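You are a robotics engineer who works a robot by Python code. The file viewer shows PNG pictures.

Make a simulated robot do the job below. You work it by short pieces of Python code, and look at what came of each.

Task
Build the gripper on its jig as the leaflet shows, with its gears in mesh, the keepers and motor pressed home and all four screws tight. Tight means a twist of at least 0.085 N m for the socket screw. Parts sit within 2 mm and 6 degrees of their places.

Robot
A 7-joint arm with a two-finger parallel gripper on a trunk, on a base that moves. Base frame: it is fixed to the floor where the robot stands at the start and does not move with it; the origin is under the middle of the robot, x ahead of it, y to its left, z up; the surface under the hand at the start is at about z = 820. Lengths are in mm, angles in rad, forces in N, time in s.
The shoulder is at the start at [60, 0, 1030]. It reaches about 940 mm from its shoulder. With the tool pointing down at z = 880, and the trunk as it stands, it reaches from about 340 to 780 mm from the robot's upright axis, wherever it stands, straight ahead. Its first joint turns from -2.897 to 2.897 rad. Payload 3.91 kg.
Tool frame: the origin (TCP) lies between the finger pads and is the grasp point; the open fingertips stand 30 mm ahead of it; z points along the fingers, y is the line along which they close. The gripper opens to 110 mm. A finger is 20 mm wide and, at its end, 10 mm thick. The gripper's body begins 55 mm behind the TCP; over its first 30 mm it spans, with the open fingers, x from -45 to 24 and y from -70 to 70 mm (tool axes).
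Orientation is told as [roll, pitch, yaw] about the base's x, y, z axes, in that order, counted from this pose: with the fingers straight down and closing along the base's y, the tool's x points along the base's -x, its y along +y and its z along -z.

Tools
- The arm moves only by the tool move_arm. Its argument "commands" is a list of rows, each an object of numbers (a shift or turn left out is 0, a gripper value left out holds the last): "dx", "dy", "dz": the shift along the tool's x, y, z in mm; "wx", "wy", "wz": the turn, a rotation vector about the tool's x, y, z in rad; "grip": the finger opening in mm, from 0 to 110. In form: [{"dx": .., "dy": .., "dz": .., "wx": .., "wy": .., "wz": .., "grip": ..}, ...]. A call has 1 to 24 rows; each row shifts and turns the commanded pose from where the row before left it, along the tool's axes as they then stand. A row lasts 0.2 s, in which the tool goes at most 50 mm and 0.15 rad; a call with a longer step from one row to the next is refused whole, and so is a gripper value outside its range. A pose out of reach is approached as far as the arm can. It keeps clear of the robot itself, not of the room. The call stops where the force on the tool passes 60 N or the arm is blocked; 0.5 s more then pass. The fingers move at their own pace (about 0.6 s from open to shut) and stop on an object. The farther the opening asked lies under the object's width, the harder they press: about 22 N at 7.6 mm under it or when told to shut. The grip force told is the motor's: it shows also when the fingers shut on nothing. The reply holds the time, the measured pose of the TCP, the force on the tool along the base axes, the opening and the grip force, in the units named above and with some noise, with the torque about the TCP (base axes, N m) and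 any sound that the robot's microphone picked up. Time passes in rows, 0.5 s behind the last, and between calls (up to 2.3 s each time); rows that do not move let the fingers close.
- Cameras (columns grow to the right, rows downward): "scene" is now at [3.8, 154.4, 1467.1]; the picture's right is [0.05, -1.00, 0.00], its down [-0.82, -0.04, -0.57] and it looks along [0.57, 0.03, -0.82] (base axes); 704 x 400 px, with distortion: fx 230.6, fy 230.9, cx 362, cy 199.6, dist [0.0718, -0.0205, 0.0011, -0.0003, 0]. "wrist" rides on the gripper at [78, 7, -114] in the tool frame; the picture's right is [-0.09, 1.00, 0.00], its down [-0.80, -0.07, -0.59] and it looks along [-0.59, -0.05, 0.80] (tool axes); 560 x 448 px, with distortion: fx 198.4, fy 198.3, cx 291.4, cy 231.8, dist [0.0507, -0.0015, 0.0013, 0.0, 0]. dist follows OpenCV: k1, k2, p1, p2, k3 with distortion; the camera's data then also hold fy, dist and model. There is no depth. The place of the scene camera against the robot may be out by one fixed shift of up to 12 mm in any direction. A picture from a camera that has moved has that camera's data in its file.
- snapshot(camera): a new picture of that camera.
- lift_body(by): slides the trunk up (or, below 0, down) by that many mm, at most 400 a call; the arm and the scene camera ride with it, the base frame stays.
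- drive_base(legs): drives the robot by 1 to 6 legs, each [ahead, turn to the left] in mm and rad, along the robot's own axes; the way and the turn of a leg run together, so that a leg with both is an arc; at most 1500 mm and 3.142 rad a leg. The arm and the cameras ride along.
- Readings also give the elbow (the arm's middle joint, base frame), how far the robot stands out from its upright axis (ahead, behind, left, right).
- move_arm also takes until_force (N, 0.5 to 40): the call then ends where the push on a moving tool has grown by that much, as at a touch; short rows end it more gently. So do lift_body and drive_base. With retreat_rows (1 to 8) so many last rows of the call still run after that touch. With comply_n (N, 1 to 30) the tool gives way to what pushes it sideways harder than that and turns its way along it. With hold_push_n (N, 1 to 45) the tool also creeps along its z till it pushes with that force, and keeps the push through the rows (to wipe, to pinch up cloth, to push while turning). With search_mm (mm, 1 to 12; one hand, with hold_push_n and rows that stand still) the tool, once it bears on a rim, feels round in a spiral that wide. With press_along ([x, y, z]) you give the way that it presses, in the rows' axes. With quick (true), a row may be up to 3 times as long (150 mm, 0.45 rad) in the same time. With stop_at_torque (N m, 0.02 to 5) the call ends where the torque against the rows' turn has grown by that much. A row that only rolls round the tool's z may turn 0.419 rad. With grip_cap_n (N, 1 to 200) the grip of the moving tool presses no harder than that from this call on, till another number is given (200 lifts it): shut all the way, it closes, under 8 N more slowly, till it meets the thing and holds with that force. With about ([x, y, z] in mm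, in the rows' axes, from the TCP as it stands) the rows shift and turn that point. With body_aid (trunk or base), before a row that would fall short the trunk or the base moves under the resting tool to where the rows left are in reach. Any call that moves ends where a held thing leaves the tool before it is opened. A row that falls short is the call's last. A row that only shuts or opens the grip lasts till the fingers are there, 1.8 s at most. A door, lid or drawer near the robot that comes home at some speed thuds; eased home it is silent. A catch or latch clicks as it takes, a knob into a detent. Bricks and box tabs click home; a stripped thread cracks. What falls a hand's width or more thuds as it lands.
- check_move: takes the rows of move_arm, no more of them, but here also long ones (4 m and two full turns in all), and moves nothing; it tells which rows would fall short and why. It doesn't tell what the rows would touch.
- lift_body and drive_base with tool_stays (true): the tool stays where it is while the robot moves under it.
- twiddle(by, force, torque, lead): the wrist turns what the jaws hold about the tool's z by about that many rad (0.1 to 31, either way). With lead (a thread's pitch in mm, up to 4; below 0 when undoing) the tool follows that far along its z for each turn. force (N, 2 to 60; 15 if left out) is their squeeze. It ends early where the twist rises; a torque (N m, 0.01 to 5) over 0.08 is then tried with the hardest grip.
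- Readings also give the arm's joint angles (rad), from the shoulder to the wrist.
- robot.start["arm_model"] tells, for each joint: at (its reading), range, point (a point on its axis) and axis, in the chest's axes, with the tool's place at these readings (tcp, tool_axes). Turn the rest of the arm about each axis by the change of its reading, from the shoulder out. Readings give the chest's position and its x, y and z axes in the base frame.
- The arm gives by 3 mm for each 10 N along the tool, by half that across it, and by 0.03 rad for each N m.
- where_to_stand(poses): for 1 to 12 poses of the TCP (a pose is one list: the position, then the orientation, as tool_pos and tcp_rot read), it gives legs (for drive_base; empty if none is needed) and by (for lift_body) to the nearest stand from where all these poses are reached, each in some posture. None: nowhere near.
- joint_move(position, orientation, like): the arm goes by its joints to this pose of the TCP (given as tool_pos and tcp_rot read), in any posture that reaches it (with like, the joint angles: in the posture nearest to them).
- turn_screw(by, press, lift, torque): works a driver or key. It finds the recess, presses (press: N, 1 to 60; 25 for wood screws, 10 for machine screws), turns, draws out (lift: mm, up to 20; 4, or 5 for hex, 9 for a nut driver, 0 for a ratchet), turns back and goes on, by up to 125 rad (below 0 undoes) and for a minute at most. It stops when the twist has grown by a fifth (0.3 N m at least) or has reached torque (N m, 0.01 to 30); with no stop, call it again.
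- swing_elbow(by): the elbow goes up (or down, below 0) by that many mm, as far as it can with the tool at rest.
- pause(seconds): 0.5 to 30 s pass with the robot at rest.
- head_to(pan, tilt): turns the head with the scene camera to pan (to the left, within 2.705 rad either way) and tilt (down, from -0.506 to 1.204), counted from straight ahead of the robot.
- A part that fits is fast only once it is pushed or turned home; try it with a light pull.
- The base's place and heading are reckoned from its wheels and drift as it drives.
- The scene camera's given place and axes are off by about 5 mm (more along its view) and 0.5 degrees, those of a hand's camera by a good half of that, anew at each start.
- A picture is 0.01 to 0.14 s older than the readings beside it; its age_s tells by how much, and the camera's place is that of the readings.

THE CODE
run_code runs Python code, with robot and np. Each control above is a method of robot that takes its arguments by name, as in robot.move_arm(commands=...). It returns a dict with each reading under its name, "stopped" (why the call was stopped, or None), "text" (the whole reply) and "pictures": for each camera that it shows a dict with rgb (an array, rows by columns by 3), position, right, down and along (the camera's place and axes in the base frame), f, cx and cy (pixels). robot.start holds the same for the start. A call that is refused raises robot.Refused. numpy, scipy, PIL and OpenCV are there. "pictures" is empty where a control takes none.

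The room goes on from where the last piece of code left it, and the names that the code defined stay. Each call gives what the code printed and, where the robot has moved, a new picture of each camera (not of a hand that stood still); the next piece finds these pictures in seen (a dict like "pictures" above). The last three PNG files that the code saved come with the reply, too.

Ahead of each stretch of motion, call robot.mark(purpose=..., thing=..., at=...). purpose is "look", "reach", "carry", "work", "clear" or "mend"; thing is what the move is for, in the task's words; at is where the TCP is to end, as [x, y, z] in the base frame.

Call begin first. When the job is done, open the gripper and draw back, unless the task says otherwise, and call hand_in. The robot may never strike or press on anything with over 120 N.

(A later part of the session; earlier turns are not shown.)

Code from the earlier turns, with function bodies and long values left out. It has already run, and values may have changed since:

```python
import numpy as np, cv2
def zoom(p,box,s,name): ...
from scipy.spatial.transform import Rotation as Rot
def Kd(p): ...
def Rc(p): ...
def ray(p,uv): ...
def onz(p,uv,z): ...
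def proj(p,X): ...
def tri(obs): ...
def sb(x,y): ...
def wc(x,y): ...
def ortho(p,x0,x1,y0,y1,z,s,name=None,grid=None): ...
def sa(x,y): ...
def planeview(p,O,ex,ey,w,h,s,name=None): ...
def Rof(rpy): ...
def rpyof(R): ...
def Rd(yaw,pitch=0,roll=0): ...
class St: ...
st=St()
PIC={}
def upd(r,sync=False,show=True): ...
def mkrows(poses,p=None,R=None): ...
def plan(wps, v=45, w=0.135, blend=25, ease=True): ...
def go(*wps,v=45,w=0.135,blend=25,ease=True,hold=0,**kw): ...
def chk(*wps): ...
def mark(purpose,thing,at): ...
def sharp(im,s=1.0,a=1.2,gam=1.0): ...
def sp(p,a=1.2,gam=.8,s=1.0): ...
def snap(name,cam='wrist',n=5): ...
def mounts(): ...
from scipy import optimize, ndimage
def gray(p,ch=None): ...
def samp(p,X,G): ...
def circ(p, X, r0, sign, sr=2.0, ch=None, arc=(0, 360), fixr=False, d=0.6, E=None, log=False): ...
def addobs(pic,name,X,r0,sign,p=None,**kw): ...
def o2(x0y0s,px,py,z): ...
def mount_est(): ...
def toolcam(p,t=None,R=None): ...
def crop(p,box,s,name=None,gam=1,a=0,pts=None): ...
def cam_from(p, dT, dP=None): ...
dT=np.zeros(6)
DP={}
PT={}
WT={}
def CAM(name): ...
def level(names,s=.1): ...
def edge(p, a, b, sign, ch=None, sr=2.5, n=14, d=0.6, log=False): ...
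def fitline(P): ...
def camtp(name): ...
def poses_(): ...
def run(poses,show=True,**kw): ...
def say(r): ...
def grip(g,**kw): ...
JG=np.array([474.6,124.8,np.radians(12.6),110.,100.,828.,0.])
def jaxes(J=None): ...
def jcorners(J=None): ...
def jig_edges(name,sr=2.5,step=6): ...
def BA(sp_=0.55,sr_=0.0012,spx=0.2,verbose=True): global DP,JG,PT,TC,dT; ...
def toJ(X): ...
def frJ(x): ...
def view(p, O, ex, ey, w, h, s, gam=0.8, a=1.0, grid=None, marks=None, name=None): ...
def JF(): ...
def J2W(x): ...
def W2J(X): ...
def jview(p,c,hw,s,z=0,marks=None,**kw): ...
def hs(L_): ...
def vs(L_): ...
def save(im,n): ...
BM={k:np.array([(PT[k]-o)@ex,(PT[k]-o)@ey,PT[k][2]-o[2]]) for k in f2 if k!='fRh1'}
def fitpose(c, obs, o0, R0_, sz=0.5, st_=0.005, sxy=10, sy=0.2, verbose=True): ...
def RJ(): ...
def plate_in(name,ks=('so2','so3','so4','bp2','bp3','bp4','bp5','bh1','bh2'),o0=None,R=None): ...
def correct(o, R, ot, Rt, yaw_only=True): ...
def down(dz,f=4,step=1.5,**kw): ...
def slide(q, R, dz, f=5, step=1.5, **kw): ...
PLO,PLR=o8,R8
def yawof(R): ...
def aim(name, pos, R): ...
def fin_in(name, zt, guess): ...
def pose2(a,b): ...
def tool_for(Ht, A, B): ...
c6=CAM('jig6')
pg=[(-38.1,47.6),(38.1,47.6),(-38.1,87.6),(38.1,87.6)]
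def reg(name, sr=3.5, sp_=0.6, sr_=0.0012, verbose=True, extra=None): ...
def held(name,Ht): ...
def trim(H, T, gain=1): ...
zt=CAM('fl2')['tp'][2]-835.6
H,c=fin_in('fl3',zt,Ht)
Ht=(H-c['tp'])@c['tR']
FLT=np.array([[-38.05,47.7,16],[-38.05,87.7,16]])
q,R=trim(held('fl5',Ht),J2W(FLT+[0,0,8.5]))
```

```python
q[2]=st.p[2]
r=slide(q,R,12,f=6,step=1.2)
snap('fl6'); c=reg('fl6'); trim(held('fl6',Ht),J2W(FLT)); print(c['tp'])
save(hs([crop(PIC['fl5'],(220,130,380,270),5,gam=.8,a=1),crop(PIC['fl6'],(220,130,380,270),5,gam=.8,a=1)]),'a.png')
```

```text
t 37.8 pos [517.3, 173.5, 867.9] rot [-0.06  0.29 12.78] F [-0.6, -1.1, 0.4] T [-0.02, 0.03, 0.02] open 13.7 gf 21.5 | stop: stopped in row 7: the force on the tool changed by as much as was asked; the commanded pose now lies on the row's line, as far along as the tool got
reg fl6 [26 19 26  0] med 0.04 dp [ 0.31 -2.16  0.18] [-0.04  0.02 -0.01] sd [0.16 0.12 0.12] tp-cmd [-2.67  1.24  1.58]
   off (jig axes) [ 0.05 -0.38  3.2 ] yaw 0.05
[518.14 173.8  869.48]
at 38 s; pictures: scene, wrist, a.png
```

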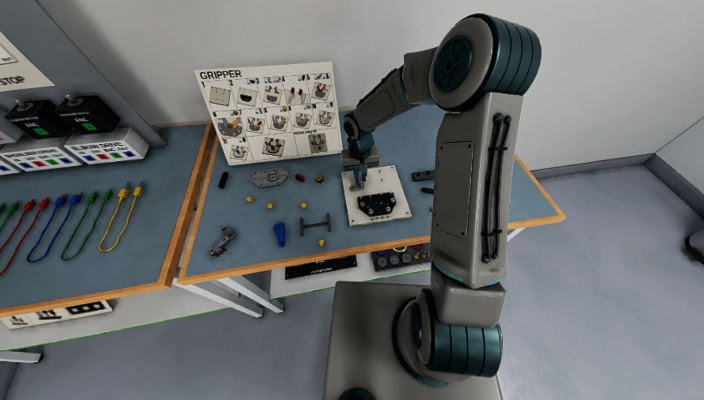

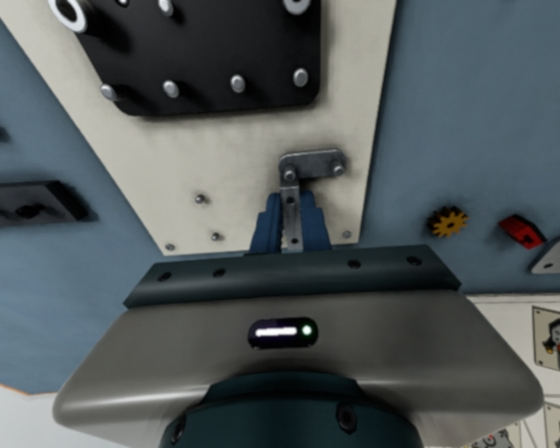

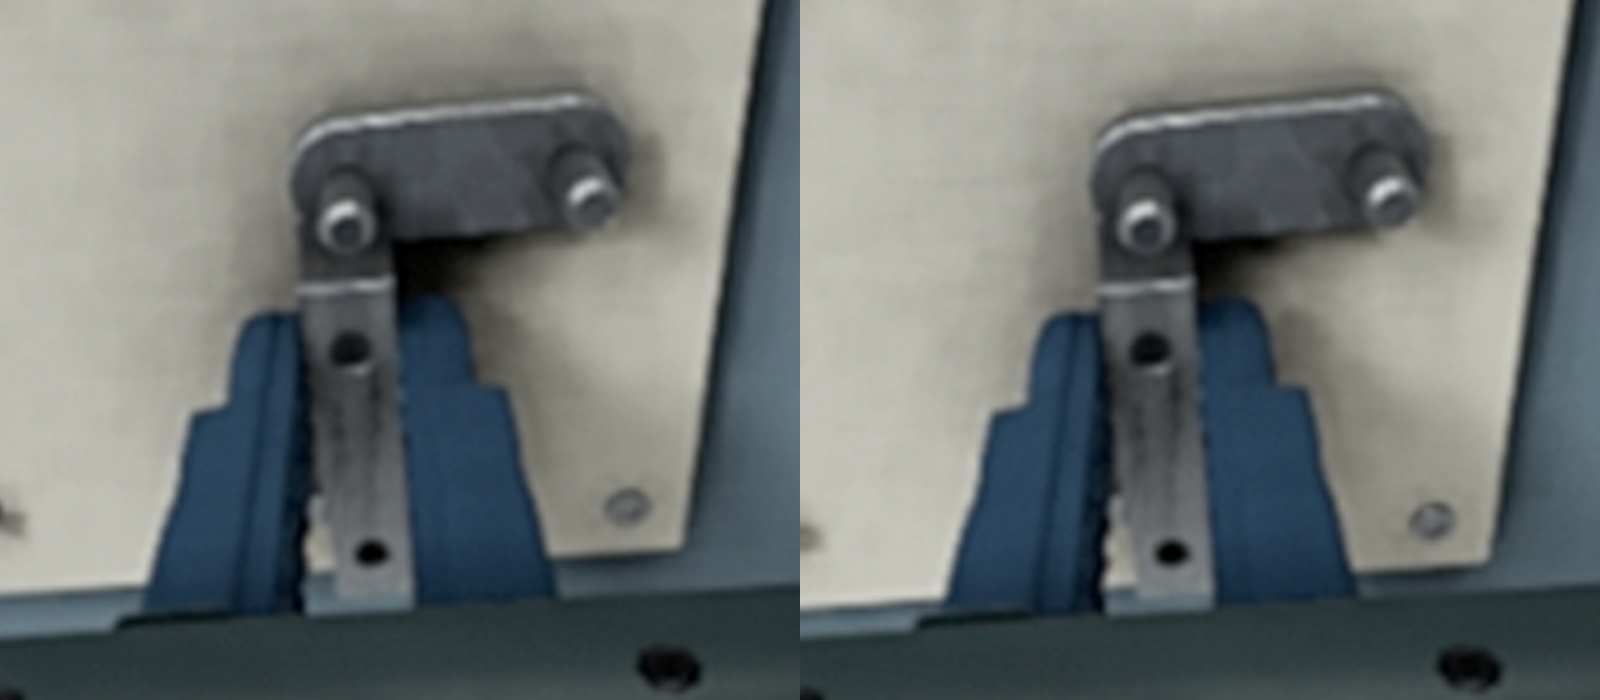

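```python
o,ex,ey=JF()
ims=[]
for n in ('base2','base3','base5'):
    c=CAM(n); print(n,W2J(c['position']))
    ims.append(view(c,J2W([100,0,0]),ey,np.array([0,0,1.]),(85,120),(-18,8),14,grid=2,gam=.7))
save(hs(ims),'a.png')
ims=[]
for n in ('w0',):
    c=CAM(n); print(n,W2J(c['position']))
# the plate's and the foot's shadows
a=jview(CAM('fl6'),(-40,5),(45,40),10,z=6,gam=.8,grid=10); b=jview(CAM('jig6'),(-45,-45),(35,40),10,z=6,gam=.8,grid=10)
save(hs([a,b]),'b.png')
```

```text
base2 [167.15 113.69 160.34]
base3 [166.3  115.86 134.79]
base5 [165.92 115.25 181.81]
w0 [-151.2  -172.89  372.21]
at 38 s; pictures: a.png, b.png
```

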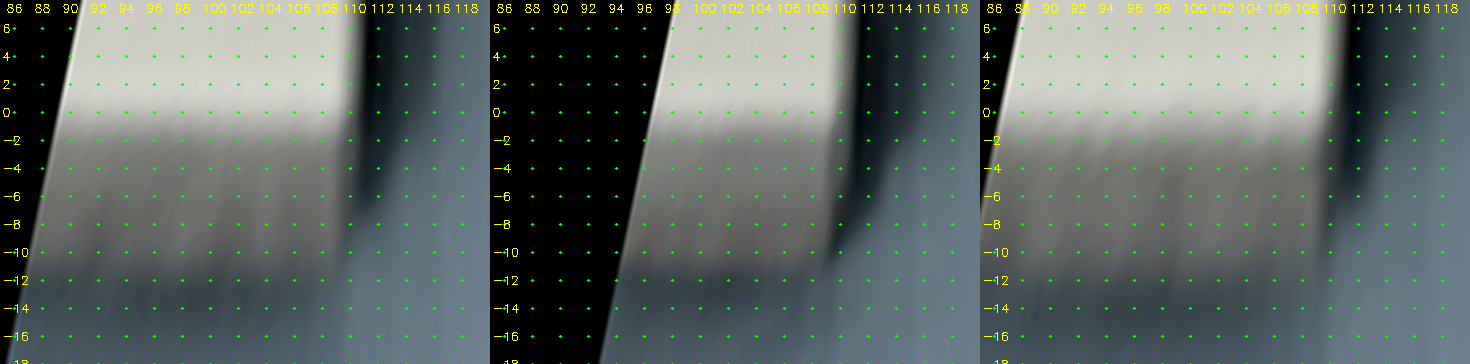

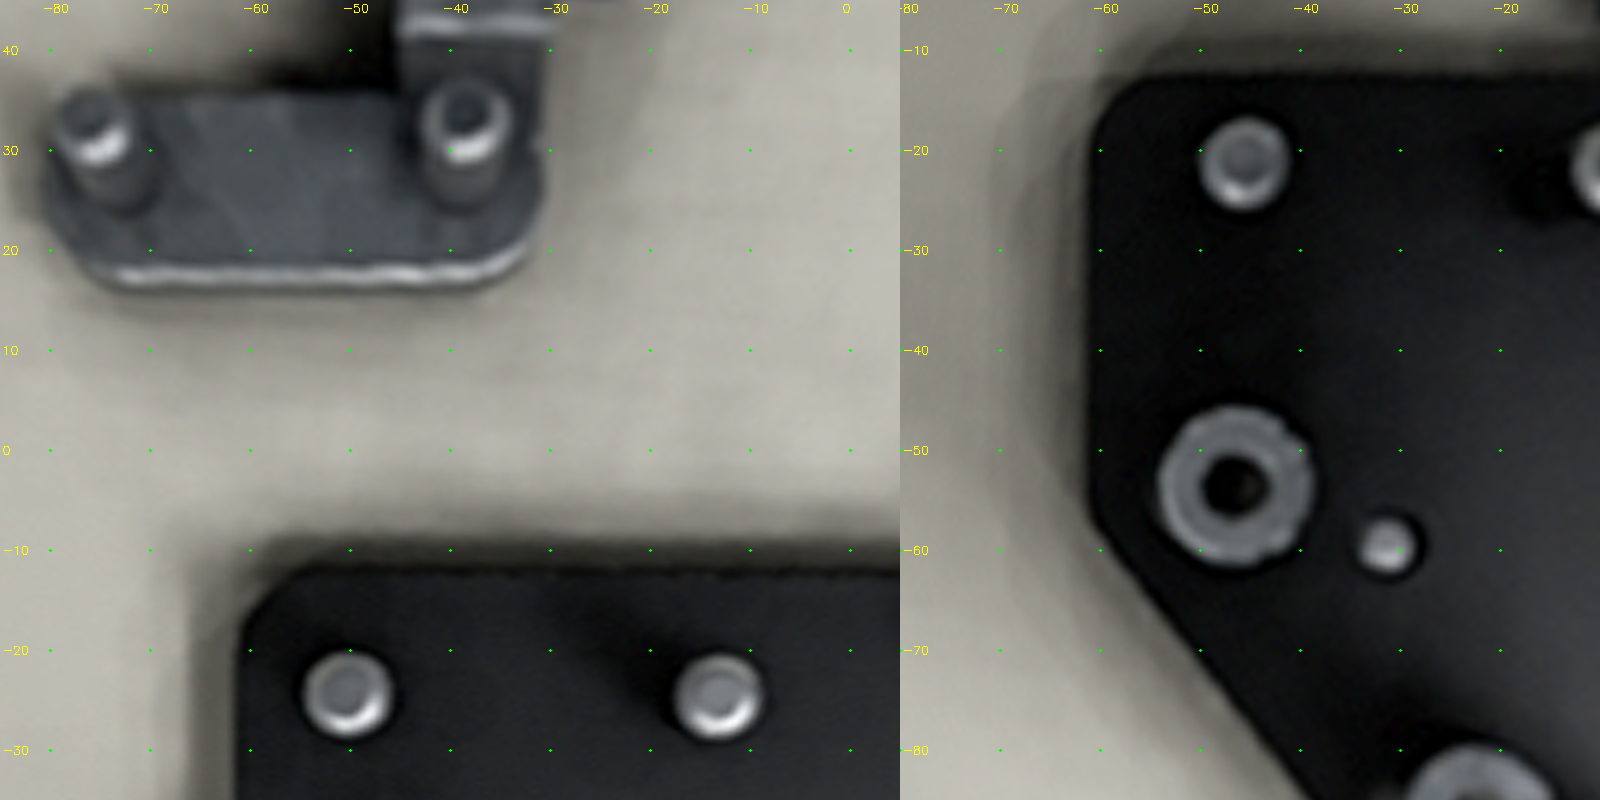

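```python
def resync(name,off):
    # after a force stop the commanded height is only known roughly: take it from the picture and the offset seen before
    st.p[2]=CAM(name)['tp'][2]-off
mark('clear','finger',st.p+[0,0,40])
grip(30)
snap('fl7'); c=reg('fl7'); H,c=fin_in('fl7',zt,Ht); print(W2J(H))
q=np.array([268,558,900.]); R=Rd(146)
chk((st.p+[0,0,45],),((400,360,925),Rd(80)),(q,R))
mark('reach','finger',[268,558,857])
go((st.p+[0,0,45],None),((400,360,925),Rd(80),45),(q,R),blend=35)
snap('fr1'); print(st.r['joint angles'],CAM('fr1')['tp']-st.p)
ortho(sp(CAM('fr1'),gam=.8),200,370,470,640,836,7,'a.png',10);
```

```text
t 38.3 pos [521.1, 174.2, 869.5] rot [-0.06  0.29 12.78] F [-0.1, 0.4, 0.3] T [-0.01, 0.0, 0.0] open 29.7 gf 0.1 | stop: None
    ['mean force: [-0.09, 0.04, 0.44]']
reg fl7 [26 16 26  0] med 0.04 dp [-0.28  0.37  0.74] [ 0.01 -0.03  0.01] sd [0.17 0.11 0.11] tp-cmd [-1.44  1.51  1.33]
[[-37.87  47.23  19.06]
 [-37.96  87.29  18.79]]
every row is in reach
t 42.9 pos [266.2, 558.1, 900.6] rot [  0.29  -0.06 145.88] F [0.2, 0.4, -0.3] T [-0.02, -0.04, -0.01] open 44.6 gf 0.1 | stop: None
[-0.656, 0.998, 0.984, 1.431, -0.859, 1.178, -0.785] [0.22 0.11 0.77]
at 43 s; pictures: scene, wrist, a.png
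```

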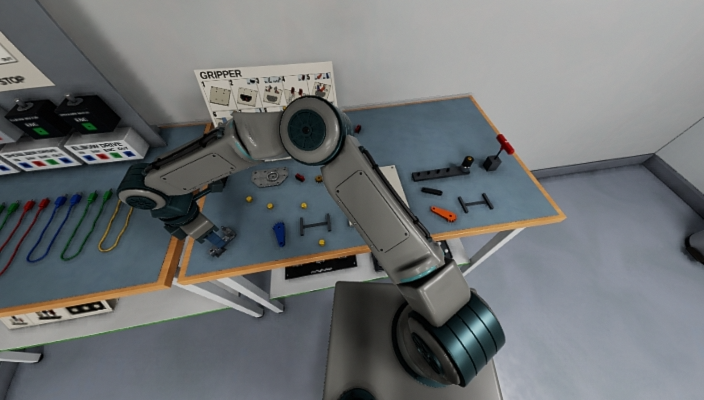

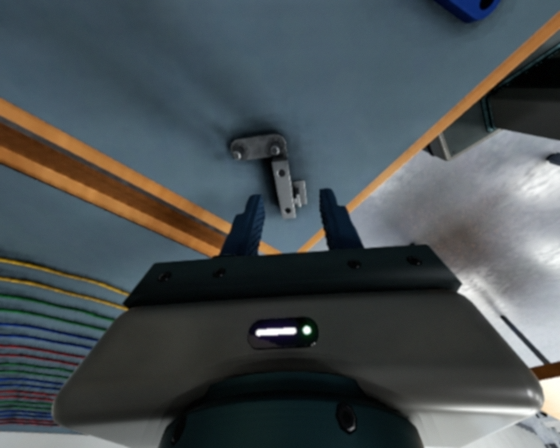

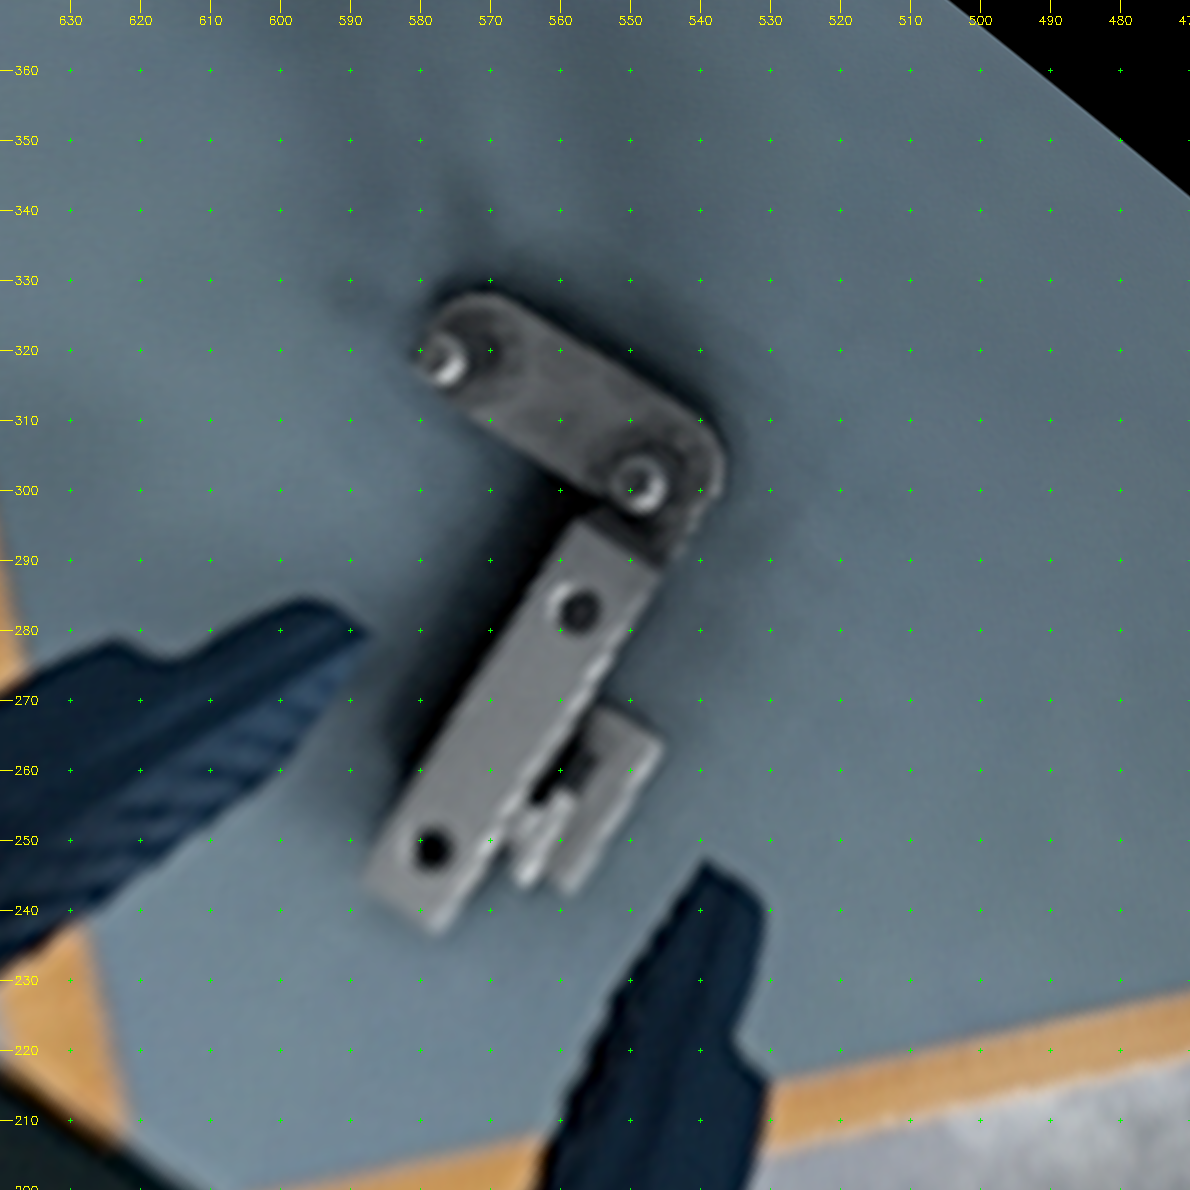

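```python
c=CAM('fr1'); h2,_,_=circ(c,(282.7,557.3,836),2.8,1,sr=.5); h1,_,_=circ(c,(248.7,578.3,836),2.8,1,sr=.5); print(h2,h1,np.linalg.norm(h1-h2))
d=(h1-h2)/np.linalg.norm(h1-h2); ang=np.degrees(np.arctan2(d[1],d[0]))
q,R=aim('fr1',np.r_[(h2+6*d)[:2],857.5],Rd(ang))
mark('reach','finger',q)
run(plan([(q+[0,0,14],R,30),(q,R)],v=25,blend=8)+[(q,R,0)])
snap('fr2')
mark('carry','finger',J2W([38.1,53.6,40]))
zt=CAM('fr2')['tp'][2]-836; print(zt)
H,c=fin_in('fr2',zt,[(6,0),(-34,0)]); Ht=(H-c['tp'])@c['tR']; print(H,Ht,np.linalg.norm(H[0]-H[1]))
crop(PIC['fr2'],(200,130,380,270),7,'a.png',gam=.8,a=1,pts=proj(c,H));
```

```text
[282.52 557.2  836.  ] [248.59 578.12 836.  ] 39.85680614300102
t 44.6 pos [276.0, 559.6, 857.1] rot [  0.23  -0.17 148.4 ] F [-0.4, 0.5, 0.5] T [0.04, -0.02, 0.01] open 13.6 gf 22.0 | stop: None
22.41466396037788
[[280.47 556.53 835.98]
 [246.36 577.47 836.12]] [[  5.71   0.26  22.42]
 [-34.31   0.28  22.42]] 40.02247212633736
at 45 s; pictures: scene, wrist, a.png
```

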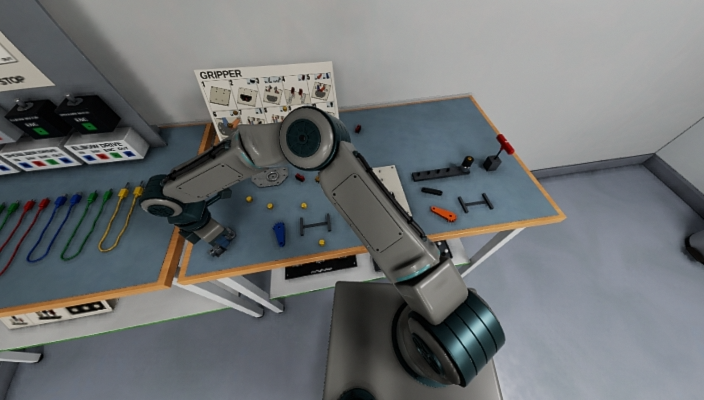

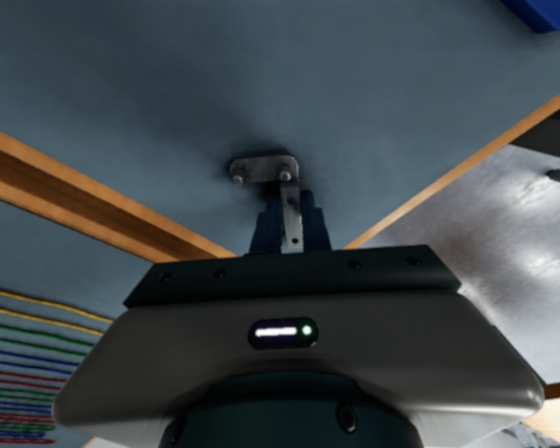

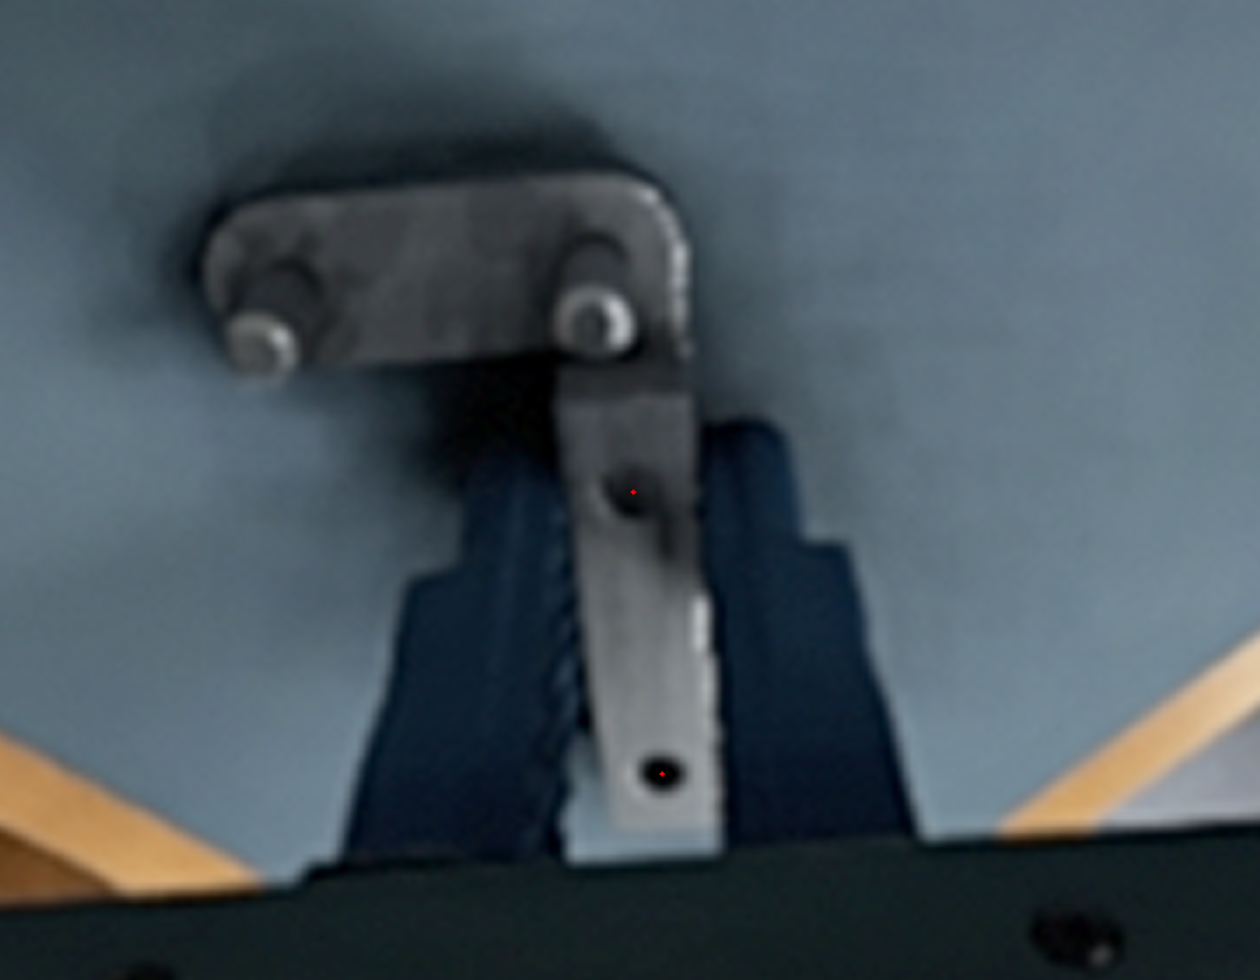

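```python
FRT=np.array([[38.05,47.7,18.3],[38.05,87.7,18.3]])
q,R=tool_for(Ht,*J2W(FRT+[0,0,10.5])); q=q-np.array([-2,1.4,1.0]); print(q)
go((st.p+[0,0,55],None),((400,330,925),Rd(75)),(q+[0,0,35],R),(q,R),blend=30)
snap('fr3'); c=reg('fr3'); print(st.r['joint angles'])
H,c=fin_in('fr3',zt,Ht); print((H-c['tp'])@c['tR'])
q,R=trim(held('fr3',Ht),J2W(FRT+[0,0,10.5]))
jview(c,(0,40),(90,70),8,z=18.3,gam=.7,grid=10,name='a.png');
```

```text
[536.77  98.05 878.91]
t 49.3 pos [536.5, 98.5, 881.6] rot [ 0.06  0.   12.83] F [0.1, 0.4, -0.4] T [-0.03, 0.0, -0.01] open 13.7 gf 22.0 | stop: None
reg fr3 [28 14 24  0] med 0.04 dp [ 0.21  0.39 -0.  ] [0.   0.02 0.01] sd [0.17 0.13 0.1 ] tp-cmd [-0.31  0.86  1.58]
[0.201, 0.627, 0.525, 1.888, -0.447, 0.744, 0.351]
[[  6.23  -0.03  22.41]
 [-34.2   -0.01  22.41]]
   off (jig axes) [0.81 1.54 0.59] yaw 0.19
at 49 s; pictures: scene, wrist, a.png
```

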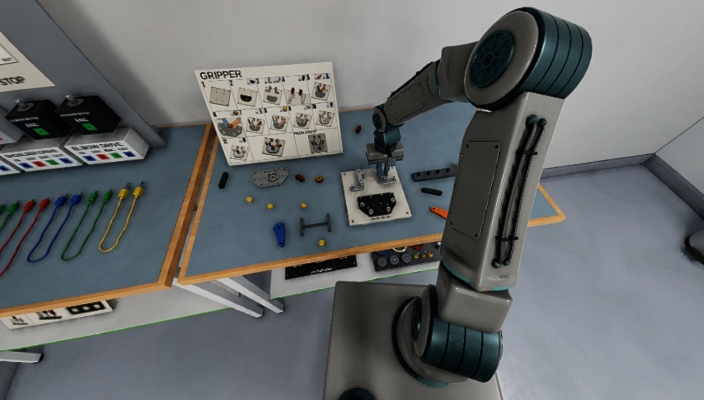

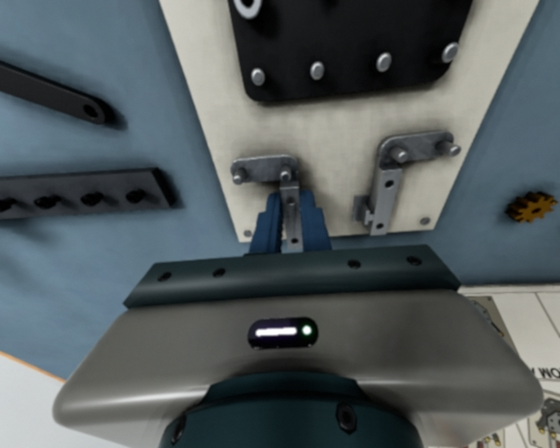

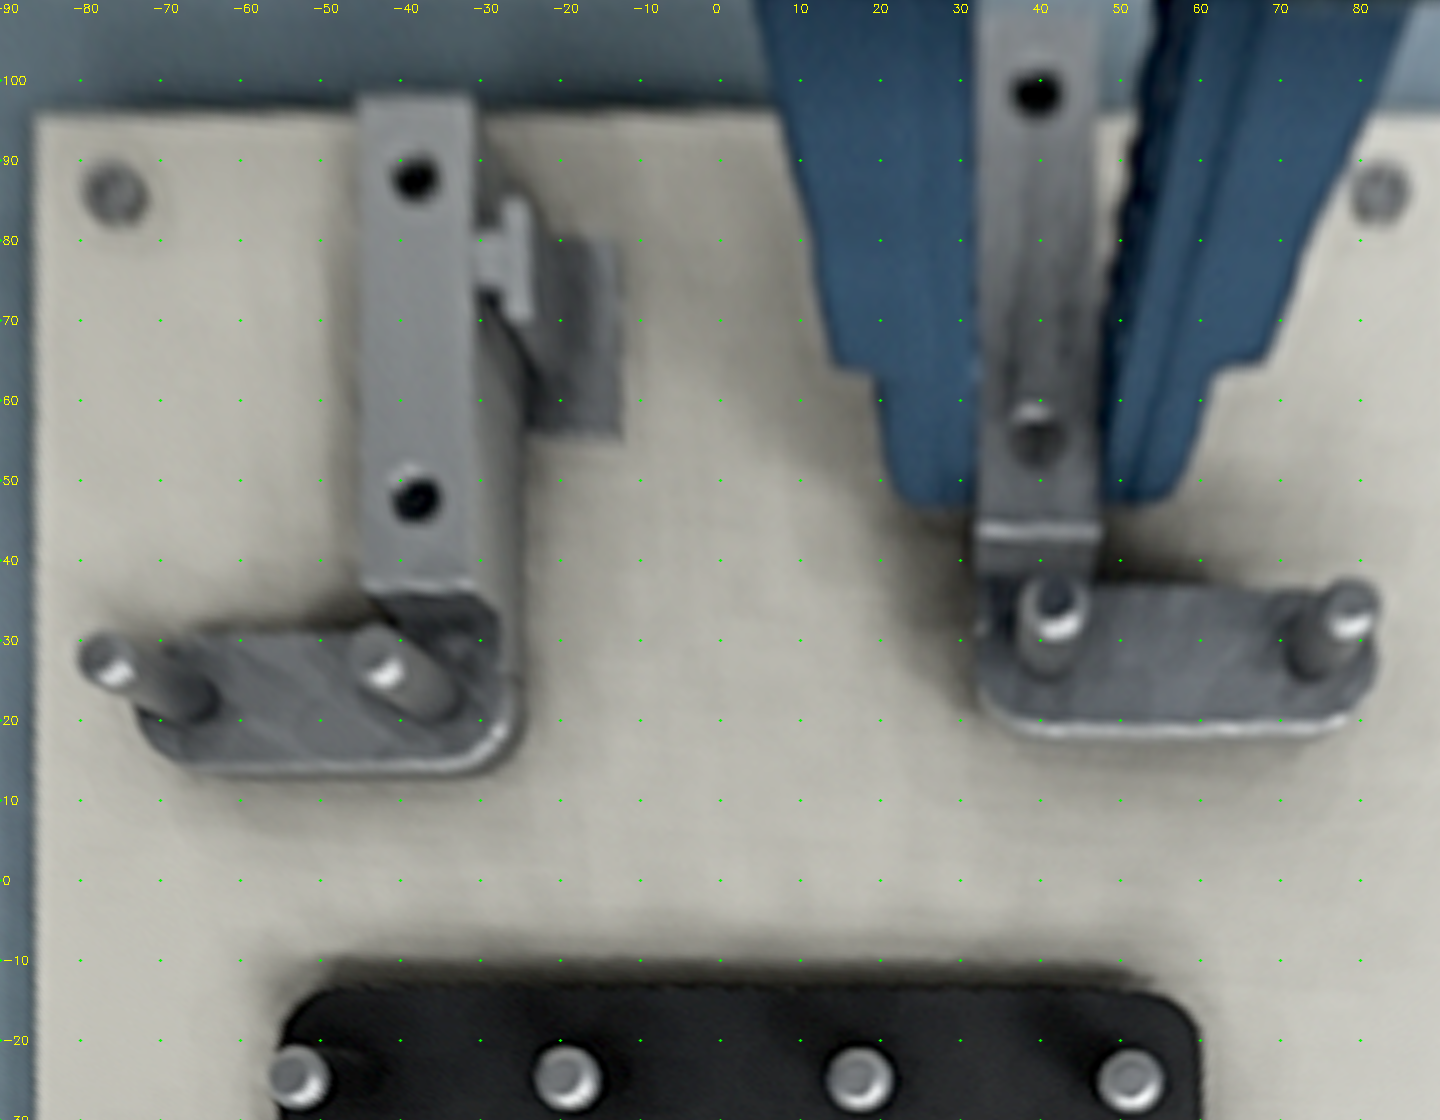

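```python
Ht[:,1]=0.1
q,R=trim(held('fr3',Ht),J2W(FRT+[0,0,9.5]))
def place(q,R,dz,f=6,step=1.2,wait=1):
    n=int(np.ceil(dz/step)); return run([(q,R,None)]*(1+wait)+[(np.array(q)-[0,0,dz*(i+1)/n],R,None) for i in range(n)],until_force=f)
off=CAM('fr3')['tp'][2]-st.p[2]
r=place(q,R,13)
snap('fr4'); c=reg('fr4'); trim(held('fr4',Ht),J2W(FRT)); print(c['tp'])
```

```text
off (jig axes) [0.98 1.54 1.58] yaw 0.16
t 52.4 pos [534.7, 99.8, 870.2] rot [ 0.06 -0.11 12.95] F [-0.4, -0.3, 0.1] T [0.07, -0.06, 0.0] open 13.7 gf 21.6 | stop: stopped in row 13: the force on the tool changed by as much as was asked; the commanded pose now lies on the row's line, as far along as the tool got
reg fr4 [28 14 24  0] med 0.05 dp [-0.27  0.65 -1.37] [-0.02  0.01 -0.01] sd [0.17 0.12 0.1 ] tp-cmd [-1.12  1.   -0.45]
   off (jig axes) [-0.37 -0.73  0.36] yaw 0.23
[533.92  99.7  869.75]
at 52 s; pictures: scene, wrist
```

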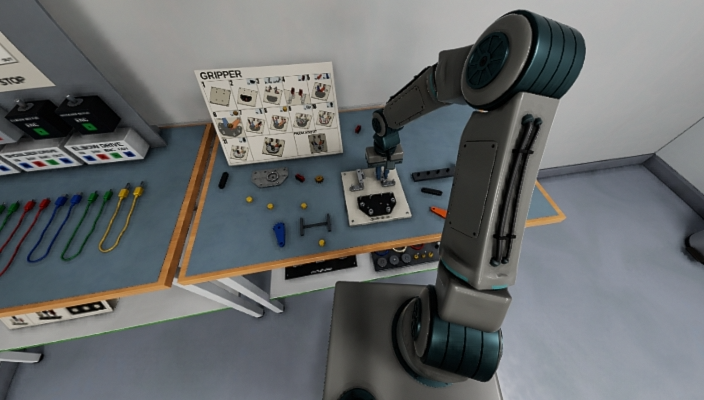

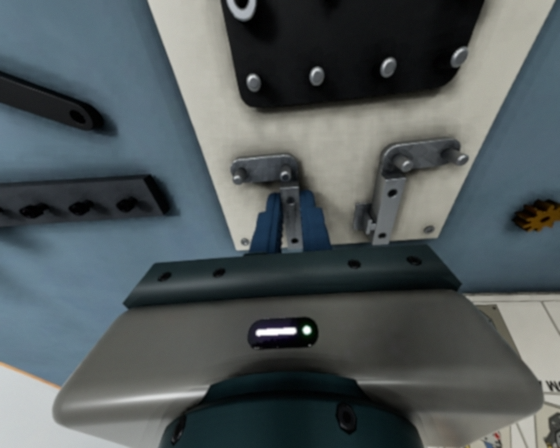

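```python
mark('clear','finger',st.p+[0,0,40])
grip(30)
snap('fr5'); c=reg('fr5')
def Rt(yaw,tilt): return Rd(yaw,tilt)   # tilt>0: fingertips lean to the camera's side
R=Rt(-109,18); print(R[:,2],R[:,0])
s=np.array([np.cos(np.radians(71)),np.sin(np.radians(71)),0])
for t in (12,15,18,21,24):
    R=Rt(-109,t); tip=np.array([802.3,196.9,824.5])-4*s; q=tip-30*R[:,2]
    print(t,q,end=' '); chk((st.p+[0,0,45],),((650,110,925),Rt(-90,8)),(q-40*R[:,2],R),(q,R))
jview(c,(0,60),(60,45),12,z=18.3,gam=.7,grid=5,name='a.png');
```

```text
t 52.9 pos [534.7, 99.9, 870.1] rot [ 0.06 -0.11 12.95] F [0.3, 0.8, 0.8] T [0.0, 0.0, -0.01] open 29.7 gf 0.1 | stop: None
    ['mean force: [0.25, -0.16, 0.29]']
reg fr5 [26 11 24  0] med 0.05 dp [-0.24  0.67 -1.41] [-0.02  0.02 -0.01] sd [0.18 0.13 0.1 ] tp-cmd [-1.08  1.12 -0.58]
[ 0.1   0.29 -0.95] [0.31 0.9  0.31]
12 [798.97 187.22 853.84] would fall short: row 4 (row 4: the arm is stretched; short by 40.0 mm and 0.0 rad; no clear posture reaches the last pose from here; it does with the base 100.0 mm ahead and 0.0 to the left; it does with the tool turned by [0.227, -0.454, -0.07] rad about the base axes; with body_aid the robot looks for a place from which the rows are in reach)
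15 [798.47 185.78 853.48] every row is in reach
18 [797.98 184.35 853.03] every row is in reach
21 [797.5  182.95 852.51] every row is in reach
24 [797.03 181.58 851.91] every row is in reach
at 53 s; pictures: scene, wrist, a.png
```

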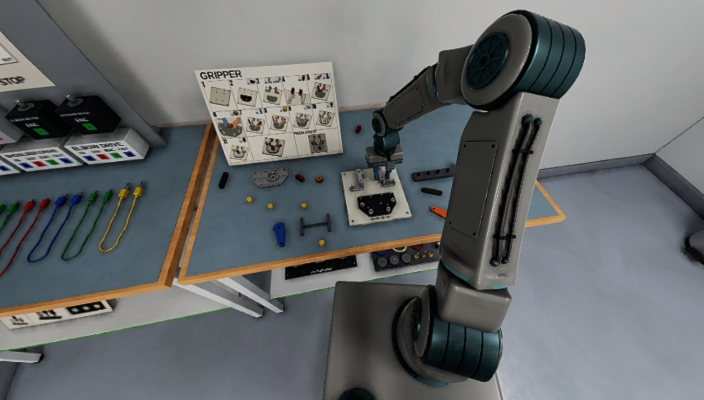

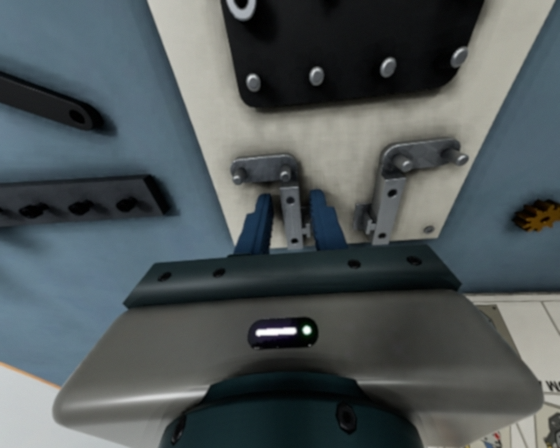

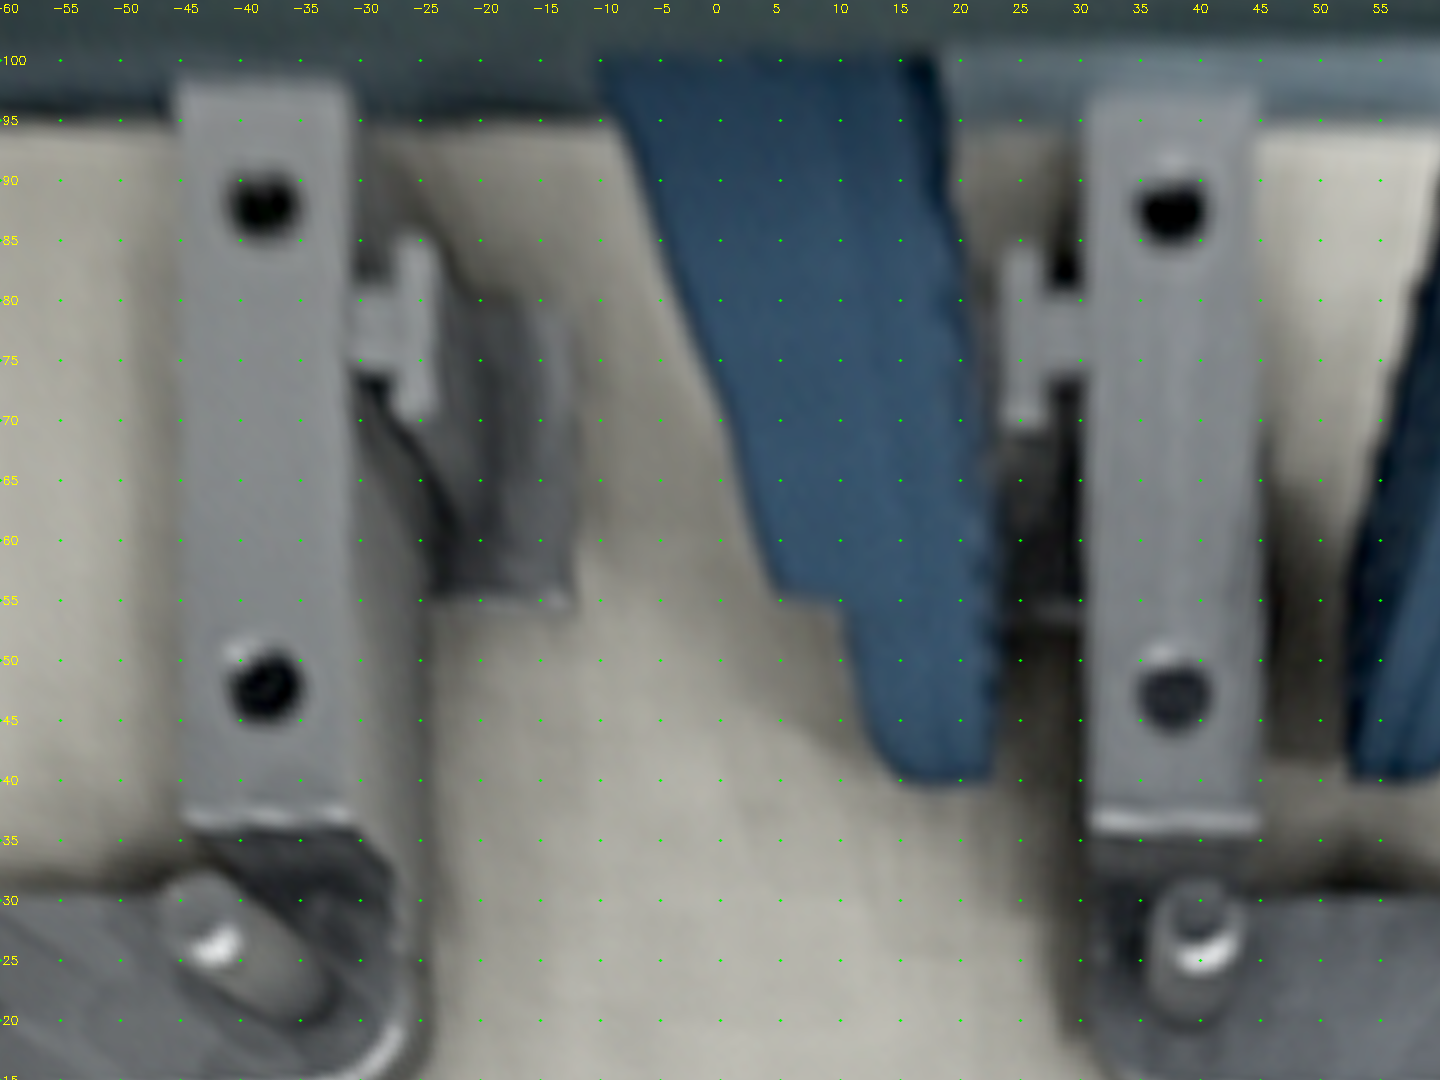

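```python
R=Rt(-109,20); tip=np.array([802.3,196.9,824.5])-4*s; qg=tip-30*R[:,2]
mark('reach','pad',qg)
go((st.p+[0,0,48],None),((640,110,925),Rt(-85,8),48),(qg-38*R[:,2],R),blend=35)
snap('p1'); c=CAM('p1'); print(st.r['joint angles'],c['tp']-st.p)
ims=[ortho(sp(CAM(n),gam=.7),778,828,172,222,835,12,grid=5) for n in ('fl1','fl3','p1')]
save(hs(ims),'a.png')
```

```text
t 57.2 pos [791.7, 172.4, 888.4] rot [  -0.29   20.   -108.98] F [-0.4, 0.4, 0.3] T [0.04, 0.0, 0.08] open 47.8 gf 0.0 | stop: None
[-0.106, 1.218, 0.148, 0.599, 0.187, 1.176, 1.988] [-0.67  3.5   1.85]
at 57 s; pictures: scene, wrist, a.png
```

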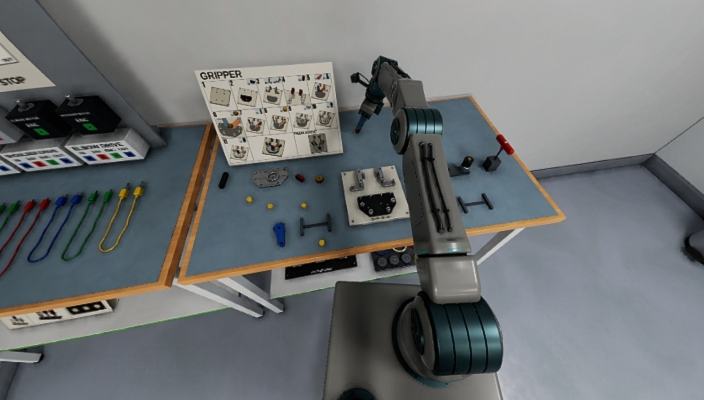

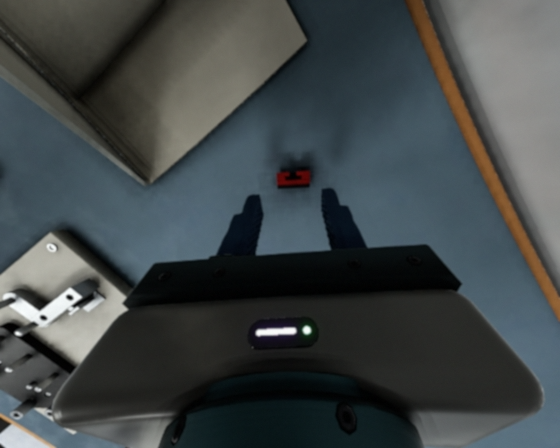

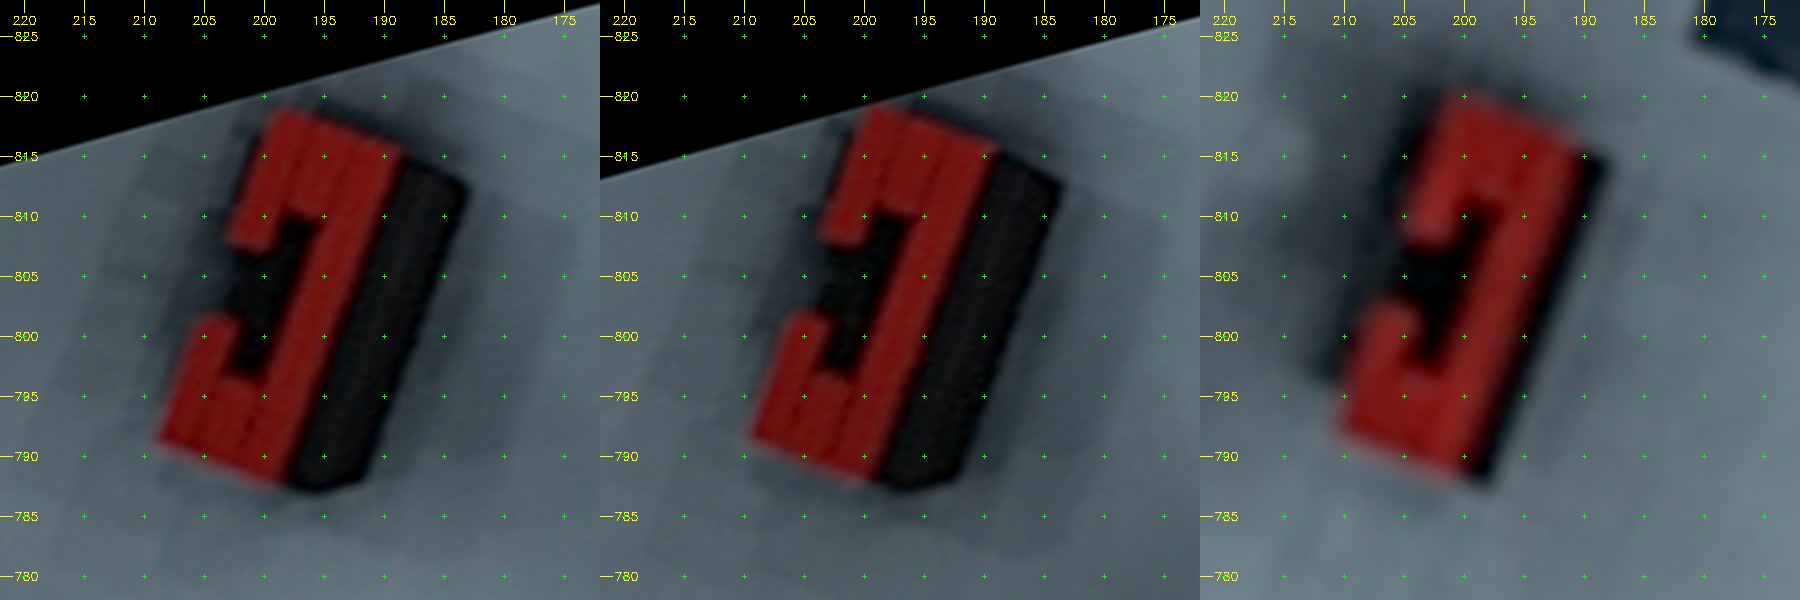

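```python
def sd_poly(P,V):
    V=np.array(V,float); d=np.full(len(P),1e9); ins=np.zeros(len(P),bool)
    for i in range(len(V)):
        a,b=V[i],V[(i+1)%len(V)]; e=b-a; w=P-a; t=np.clip(w@e/(e@e),0,1); d=np.minimum(d,np.linalg.norm(w-t[:,None]*e,axis=1))
        ins^=((a[1]>P[:,1])!=(b[1]>P[:,1]))&(P[:,0]<a[0]+(P[:,1]-a[1])*e[0]/(e[1] if e[1] else 1e-12))
    return np.where(ins,-d,d)
def fitshape(c,sdf,o0,yaw0,rad,chan,par0=(),band=3.,sig=1.0,wfun=None,freez=False,verbose=True,Rbase=None):
    # sdf(P2,par): outline on a level plane through o0; model x axis at world angle yaw0 (deg). returns o,yaw,par
    F=c['f32'] if 'f32' in c else c['rgb'].astype(np.float32); I=chan(F)
    an=np.linspace(0,2*np.pi,24); uv=proj(c,np.array(o0)+rad*np.c_[np.cos(an),np.sin(an),0*an])
    x0,y0=np.maximum(np.floor(uv.min(0)-4),0).astype(int); x1,y1=np.minimum(np.ceil(uv.max(0)+4),[560,448]).astype(int)
    uu,vv=np.meshgrid(np.arange(x0,x1,.5)-.25,np.arange(y0,y1,.5)-.25); V=ray(c,np.c_[uu.ravel(),vv.ravel()]); Ic=I[y0:y1,x0:x1]
    pxmm=np.linalg.norm(np.array(o0)-c['position'])/198*.5
    def local(x):
        z=o0[2]+(x[3] if freez else 0); X=c['position']+V*((z-c['position'][2])/V[:,2])[:,None]
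        a=np.radians(yaw0+x[2]); Q=X[:,:2]-np.array(o0[:2])-x[:2]; return Q@np.array([[np.cos(a),-np.sin(a)],[np.sin(a),np.cos(a)]])
    def dn(m): return m.reshape(uu.shape[0]//2,2,uu.shape[1]//2,2).mean((1,3))
    def model(x): return ndimage.gaussian_filter(dn(np.clip(.5-sdf(local(x),x[5:])/pxmm,0,1)),abs(x[4]),mode='nearest')
    x=np.r_[0,0,0,0,sig,par0].astype(float); xi=x.copy()
    for it in range(2):
        P=local(x); Wm=dn((np.abs(sdf(P,x[5:]))<band).astype(float))>.5
        if wfun is not None: Wm&=dn(wfun(P).astype(float))>.99
        def f(x):
            m=model(x)[Wm]; A=np.c_[m,np.ones(len(m))]; k=np.linalg.lstsq(A,Ic[Wm],rcond=None)[0]
            return np.r_[(A@k-Ic[Wm])/abs(k[0])/.06,x[3]/5,(x[4]-sig)/.5,(x[5:]-xi[5:])/3,x[:2]/10,x[2]/20]
        o=optimize.least_squares(f,x,diff_step=None,x_scale=1,loss='soft_l1',jac=lambda x:np.array([(f(x+e*.03)-f(x-e*.03))/.06 for e in np.eye(len(x))]).T,ftol=1e-4); x=o.x
    out=np.array(o0,float)+np.r_[x[:2],x[3] if freez else 0]
    if verbose: print('shape',out,'yaw %.2f'%(yaw0+x[2]),'sig %.2f'%x[4],'par',x[5:],'rms %.3f'%(np.sqrt(np.mean(o.fun**2))*.06))
    return out,yaw0+x[2],x[5:]
PADP=np.array([14.5,5.3,3.2,7.2,2.2,-1.5])
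def pad_poly(par):
    l,t,n,h,b1,b0=par if len(par) else PADP
    return [(-l,-t),(l,-t),(l,t),(n,t),(n,b1),(h,b1),(h,b0),(-h,b0),(-h,b1),(-n,b1),(-n,t),(-l,t)]
def pad_sdf(P,par): return sd_poly(P,pad_poly(par))
red=lambda F:F[...,0]-.5*(F[...,1]+F[...,2])
for n in ('fl1','fl3','p1'): o_,y_,par=fitshape(CAM(n),pad_sdf,(803.5,199,834),-19,22,red,PADP)
```

```text
shape [803.36 199.16 834.  ] yaw -19.97 sig 1.70 par [15.06  5.52  3.08  7.41  2.03 -1.27] rms 0.050
shape [803.65 199.8  834.  ] yaw -20.10 sig 1.63 par [15.13  5.52  3.14  7.41  2.06 -1.22] rms 0.050
shape [804.46 199.46 834.  ] yaw -9.37 sig 3.32 par [12.17  3.67  7.37 12.17  3.54 -3.66] rms 0.017
at 57 s; pictures: none, as the robot has not moved
```

```python
def fitshape(c,sdf,o0,yaw0,rad,chan,par0=(),band=3.,sig=1.2,wfun=None,freez=False,verbose=True,sp=1.,syaw=20):
    F=c['f32'] if 'f32' in c else c['rgb'].astype(np.float32); I=chan(F)
    an=np.linspace(0,2*np.pi,24); uv=proj(c,np.array(o0)+rad*np.c_[np.cos(an),np.sin(an),0*an])
    x0,y0=np.maximum(np.floor(uv.min(0)-4),0).astype(int); x1,y1=np.minimum(np.ceil(uv.max(0)+4),[560,448]).astype(int)
    uu,vv=np.meshgrid(np.arange(x0,x1,.5)-.25,np.arange(y0,y1,.5)-.25); V=ray(c,np.c_[uu.ravel(),vv.ravel()]); Ic=I[y0:y1,x0:x1]
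    pxmm=np.linalg.norm(np.array(o0)-c['position'])/198*.5
    def local(x):
        z=o0[2]+(x[3] if freez else 0); X=c['position']+V*((z-c['position'][2])/V[:,2])[:,None]
        a=np.radians(yaw0+x[2]); Q=X[:,:2]-np.array(o0[:2])-x[:2]; return Q@np.array([[np.cos(a),-np.sin(a)],[np.sin(a),np.cos(a)]])
    def dn(m): return m.reshape(uu.shape[0]//2,2,uu.shape[1]//2,2).mean((1,3))
    def model(x): return ndimage.gaussian_filter(dn(np.clip(.5-sdf(local(x),x[5:])/pxmm,0,1)),abs(x[4]),mode='nearest')
    x=np.r_[0,0,0,0,sig,par0].astype(float); xi=x.copy()
    for it in range(2):
        P=local(x); Wm=dn((np.abs(sdf(P,x[5:]))<band).astype(float))>.5
        if wfun is not None: Wm&=dn(wfun(P).astype(float))>.99
        sc=np.percentile(Ic[Wm],90)-np.percentile(Ic[Wm],10)
        def f(x):
            m=model(x)[Wm]; A=np.c_[m,np.ones(len(m))]; k=np.linalg.lstsq(A,Ic[Wm],rcond=None)[0]
            return np.r_[(A@k-Ic[Wm])/sc/.08,x[3]/5,(x[4]-sig)/.15,(x[5:]-xi[5:])/sp,x[:2]/10,x[2]/syaw]
        o=optimize.least_squares(f,x,x_scale=1,loss='soft_l1',jac=lambda x:np.array([(f(x+e*.03)-f(x-e*.03))/.06 for e in np.eye(len(x))]).T,ftol=1e-4); x=o.x
    out=np.array(o0,float)+np.r_[x[:2],x[3] if freez else 0]
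    if verbose: print('shape',out,'yaw %.2f'%(yaw0+x[2]),'sig %.2f'%x[4],'par',x[5:],'rms %.3f'%(np.sqrt(np.mean(o.fun**2))*.08))
    return out,yaw0+x[2],x[5:]
PADP=np.array([15,5.5,3.1,7.4,2.05,-1.25])
fitshape(CAM('p1'),pad_sdf,(804.5,200,834),-20,22,red,PADP,sig=1.6)
po,py,_=fitshape(CAM('p1'),pad_sdf,(804.5,200,834),-20,22,red,sig=1.6)
s=np.array([np.cos(np.radians(py+90)),np.sin(np.radians(py+90)),0])
R=Rt(py-90,20); tip=np.r_[po[:2],824.6]+(5.5-1.2-10*np.cos(np.radians(20)))*s; qg=tip-30*R[:,2]
q,Rq=aim('p1',qg,R); print(q,Rq.round(3),st.R.round(3)); chk((q,Rq))
```

```text
shape [804.08 200.68 834.  ] yaw -19.38 sig 1.65 par [15.    5.87  2.54  7.47  1.73 -1.22] rms 0.043
shape [804.07 200.64 834.  ] yaw -19.34 sig 1.52 par [] rms 0.062
[799.65 182.64 850.94] [[ 0.31  0.94  0.11]
 [ 0.89 -0.34  0.32]
 [ 0.34  0.   -0.94]] [[ 0.31  0.95  0.11]
 [ 0.89 -0.33  0.32]
 [ 0.34  0.   -0.94]]
every row is in reach
at 57 s; pictures: scene, wrist
```

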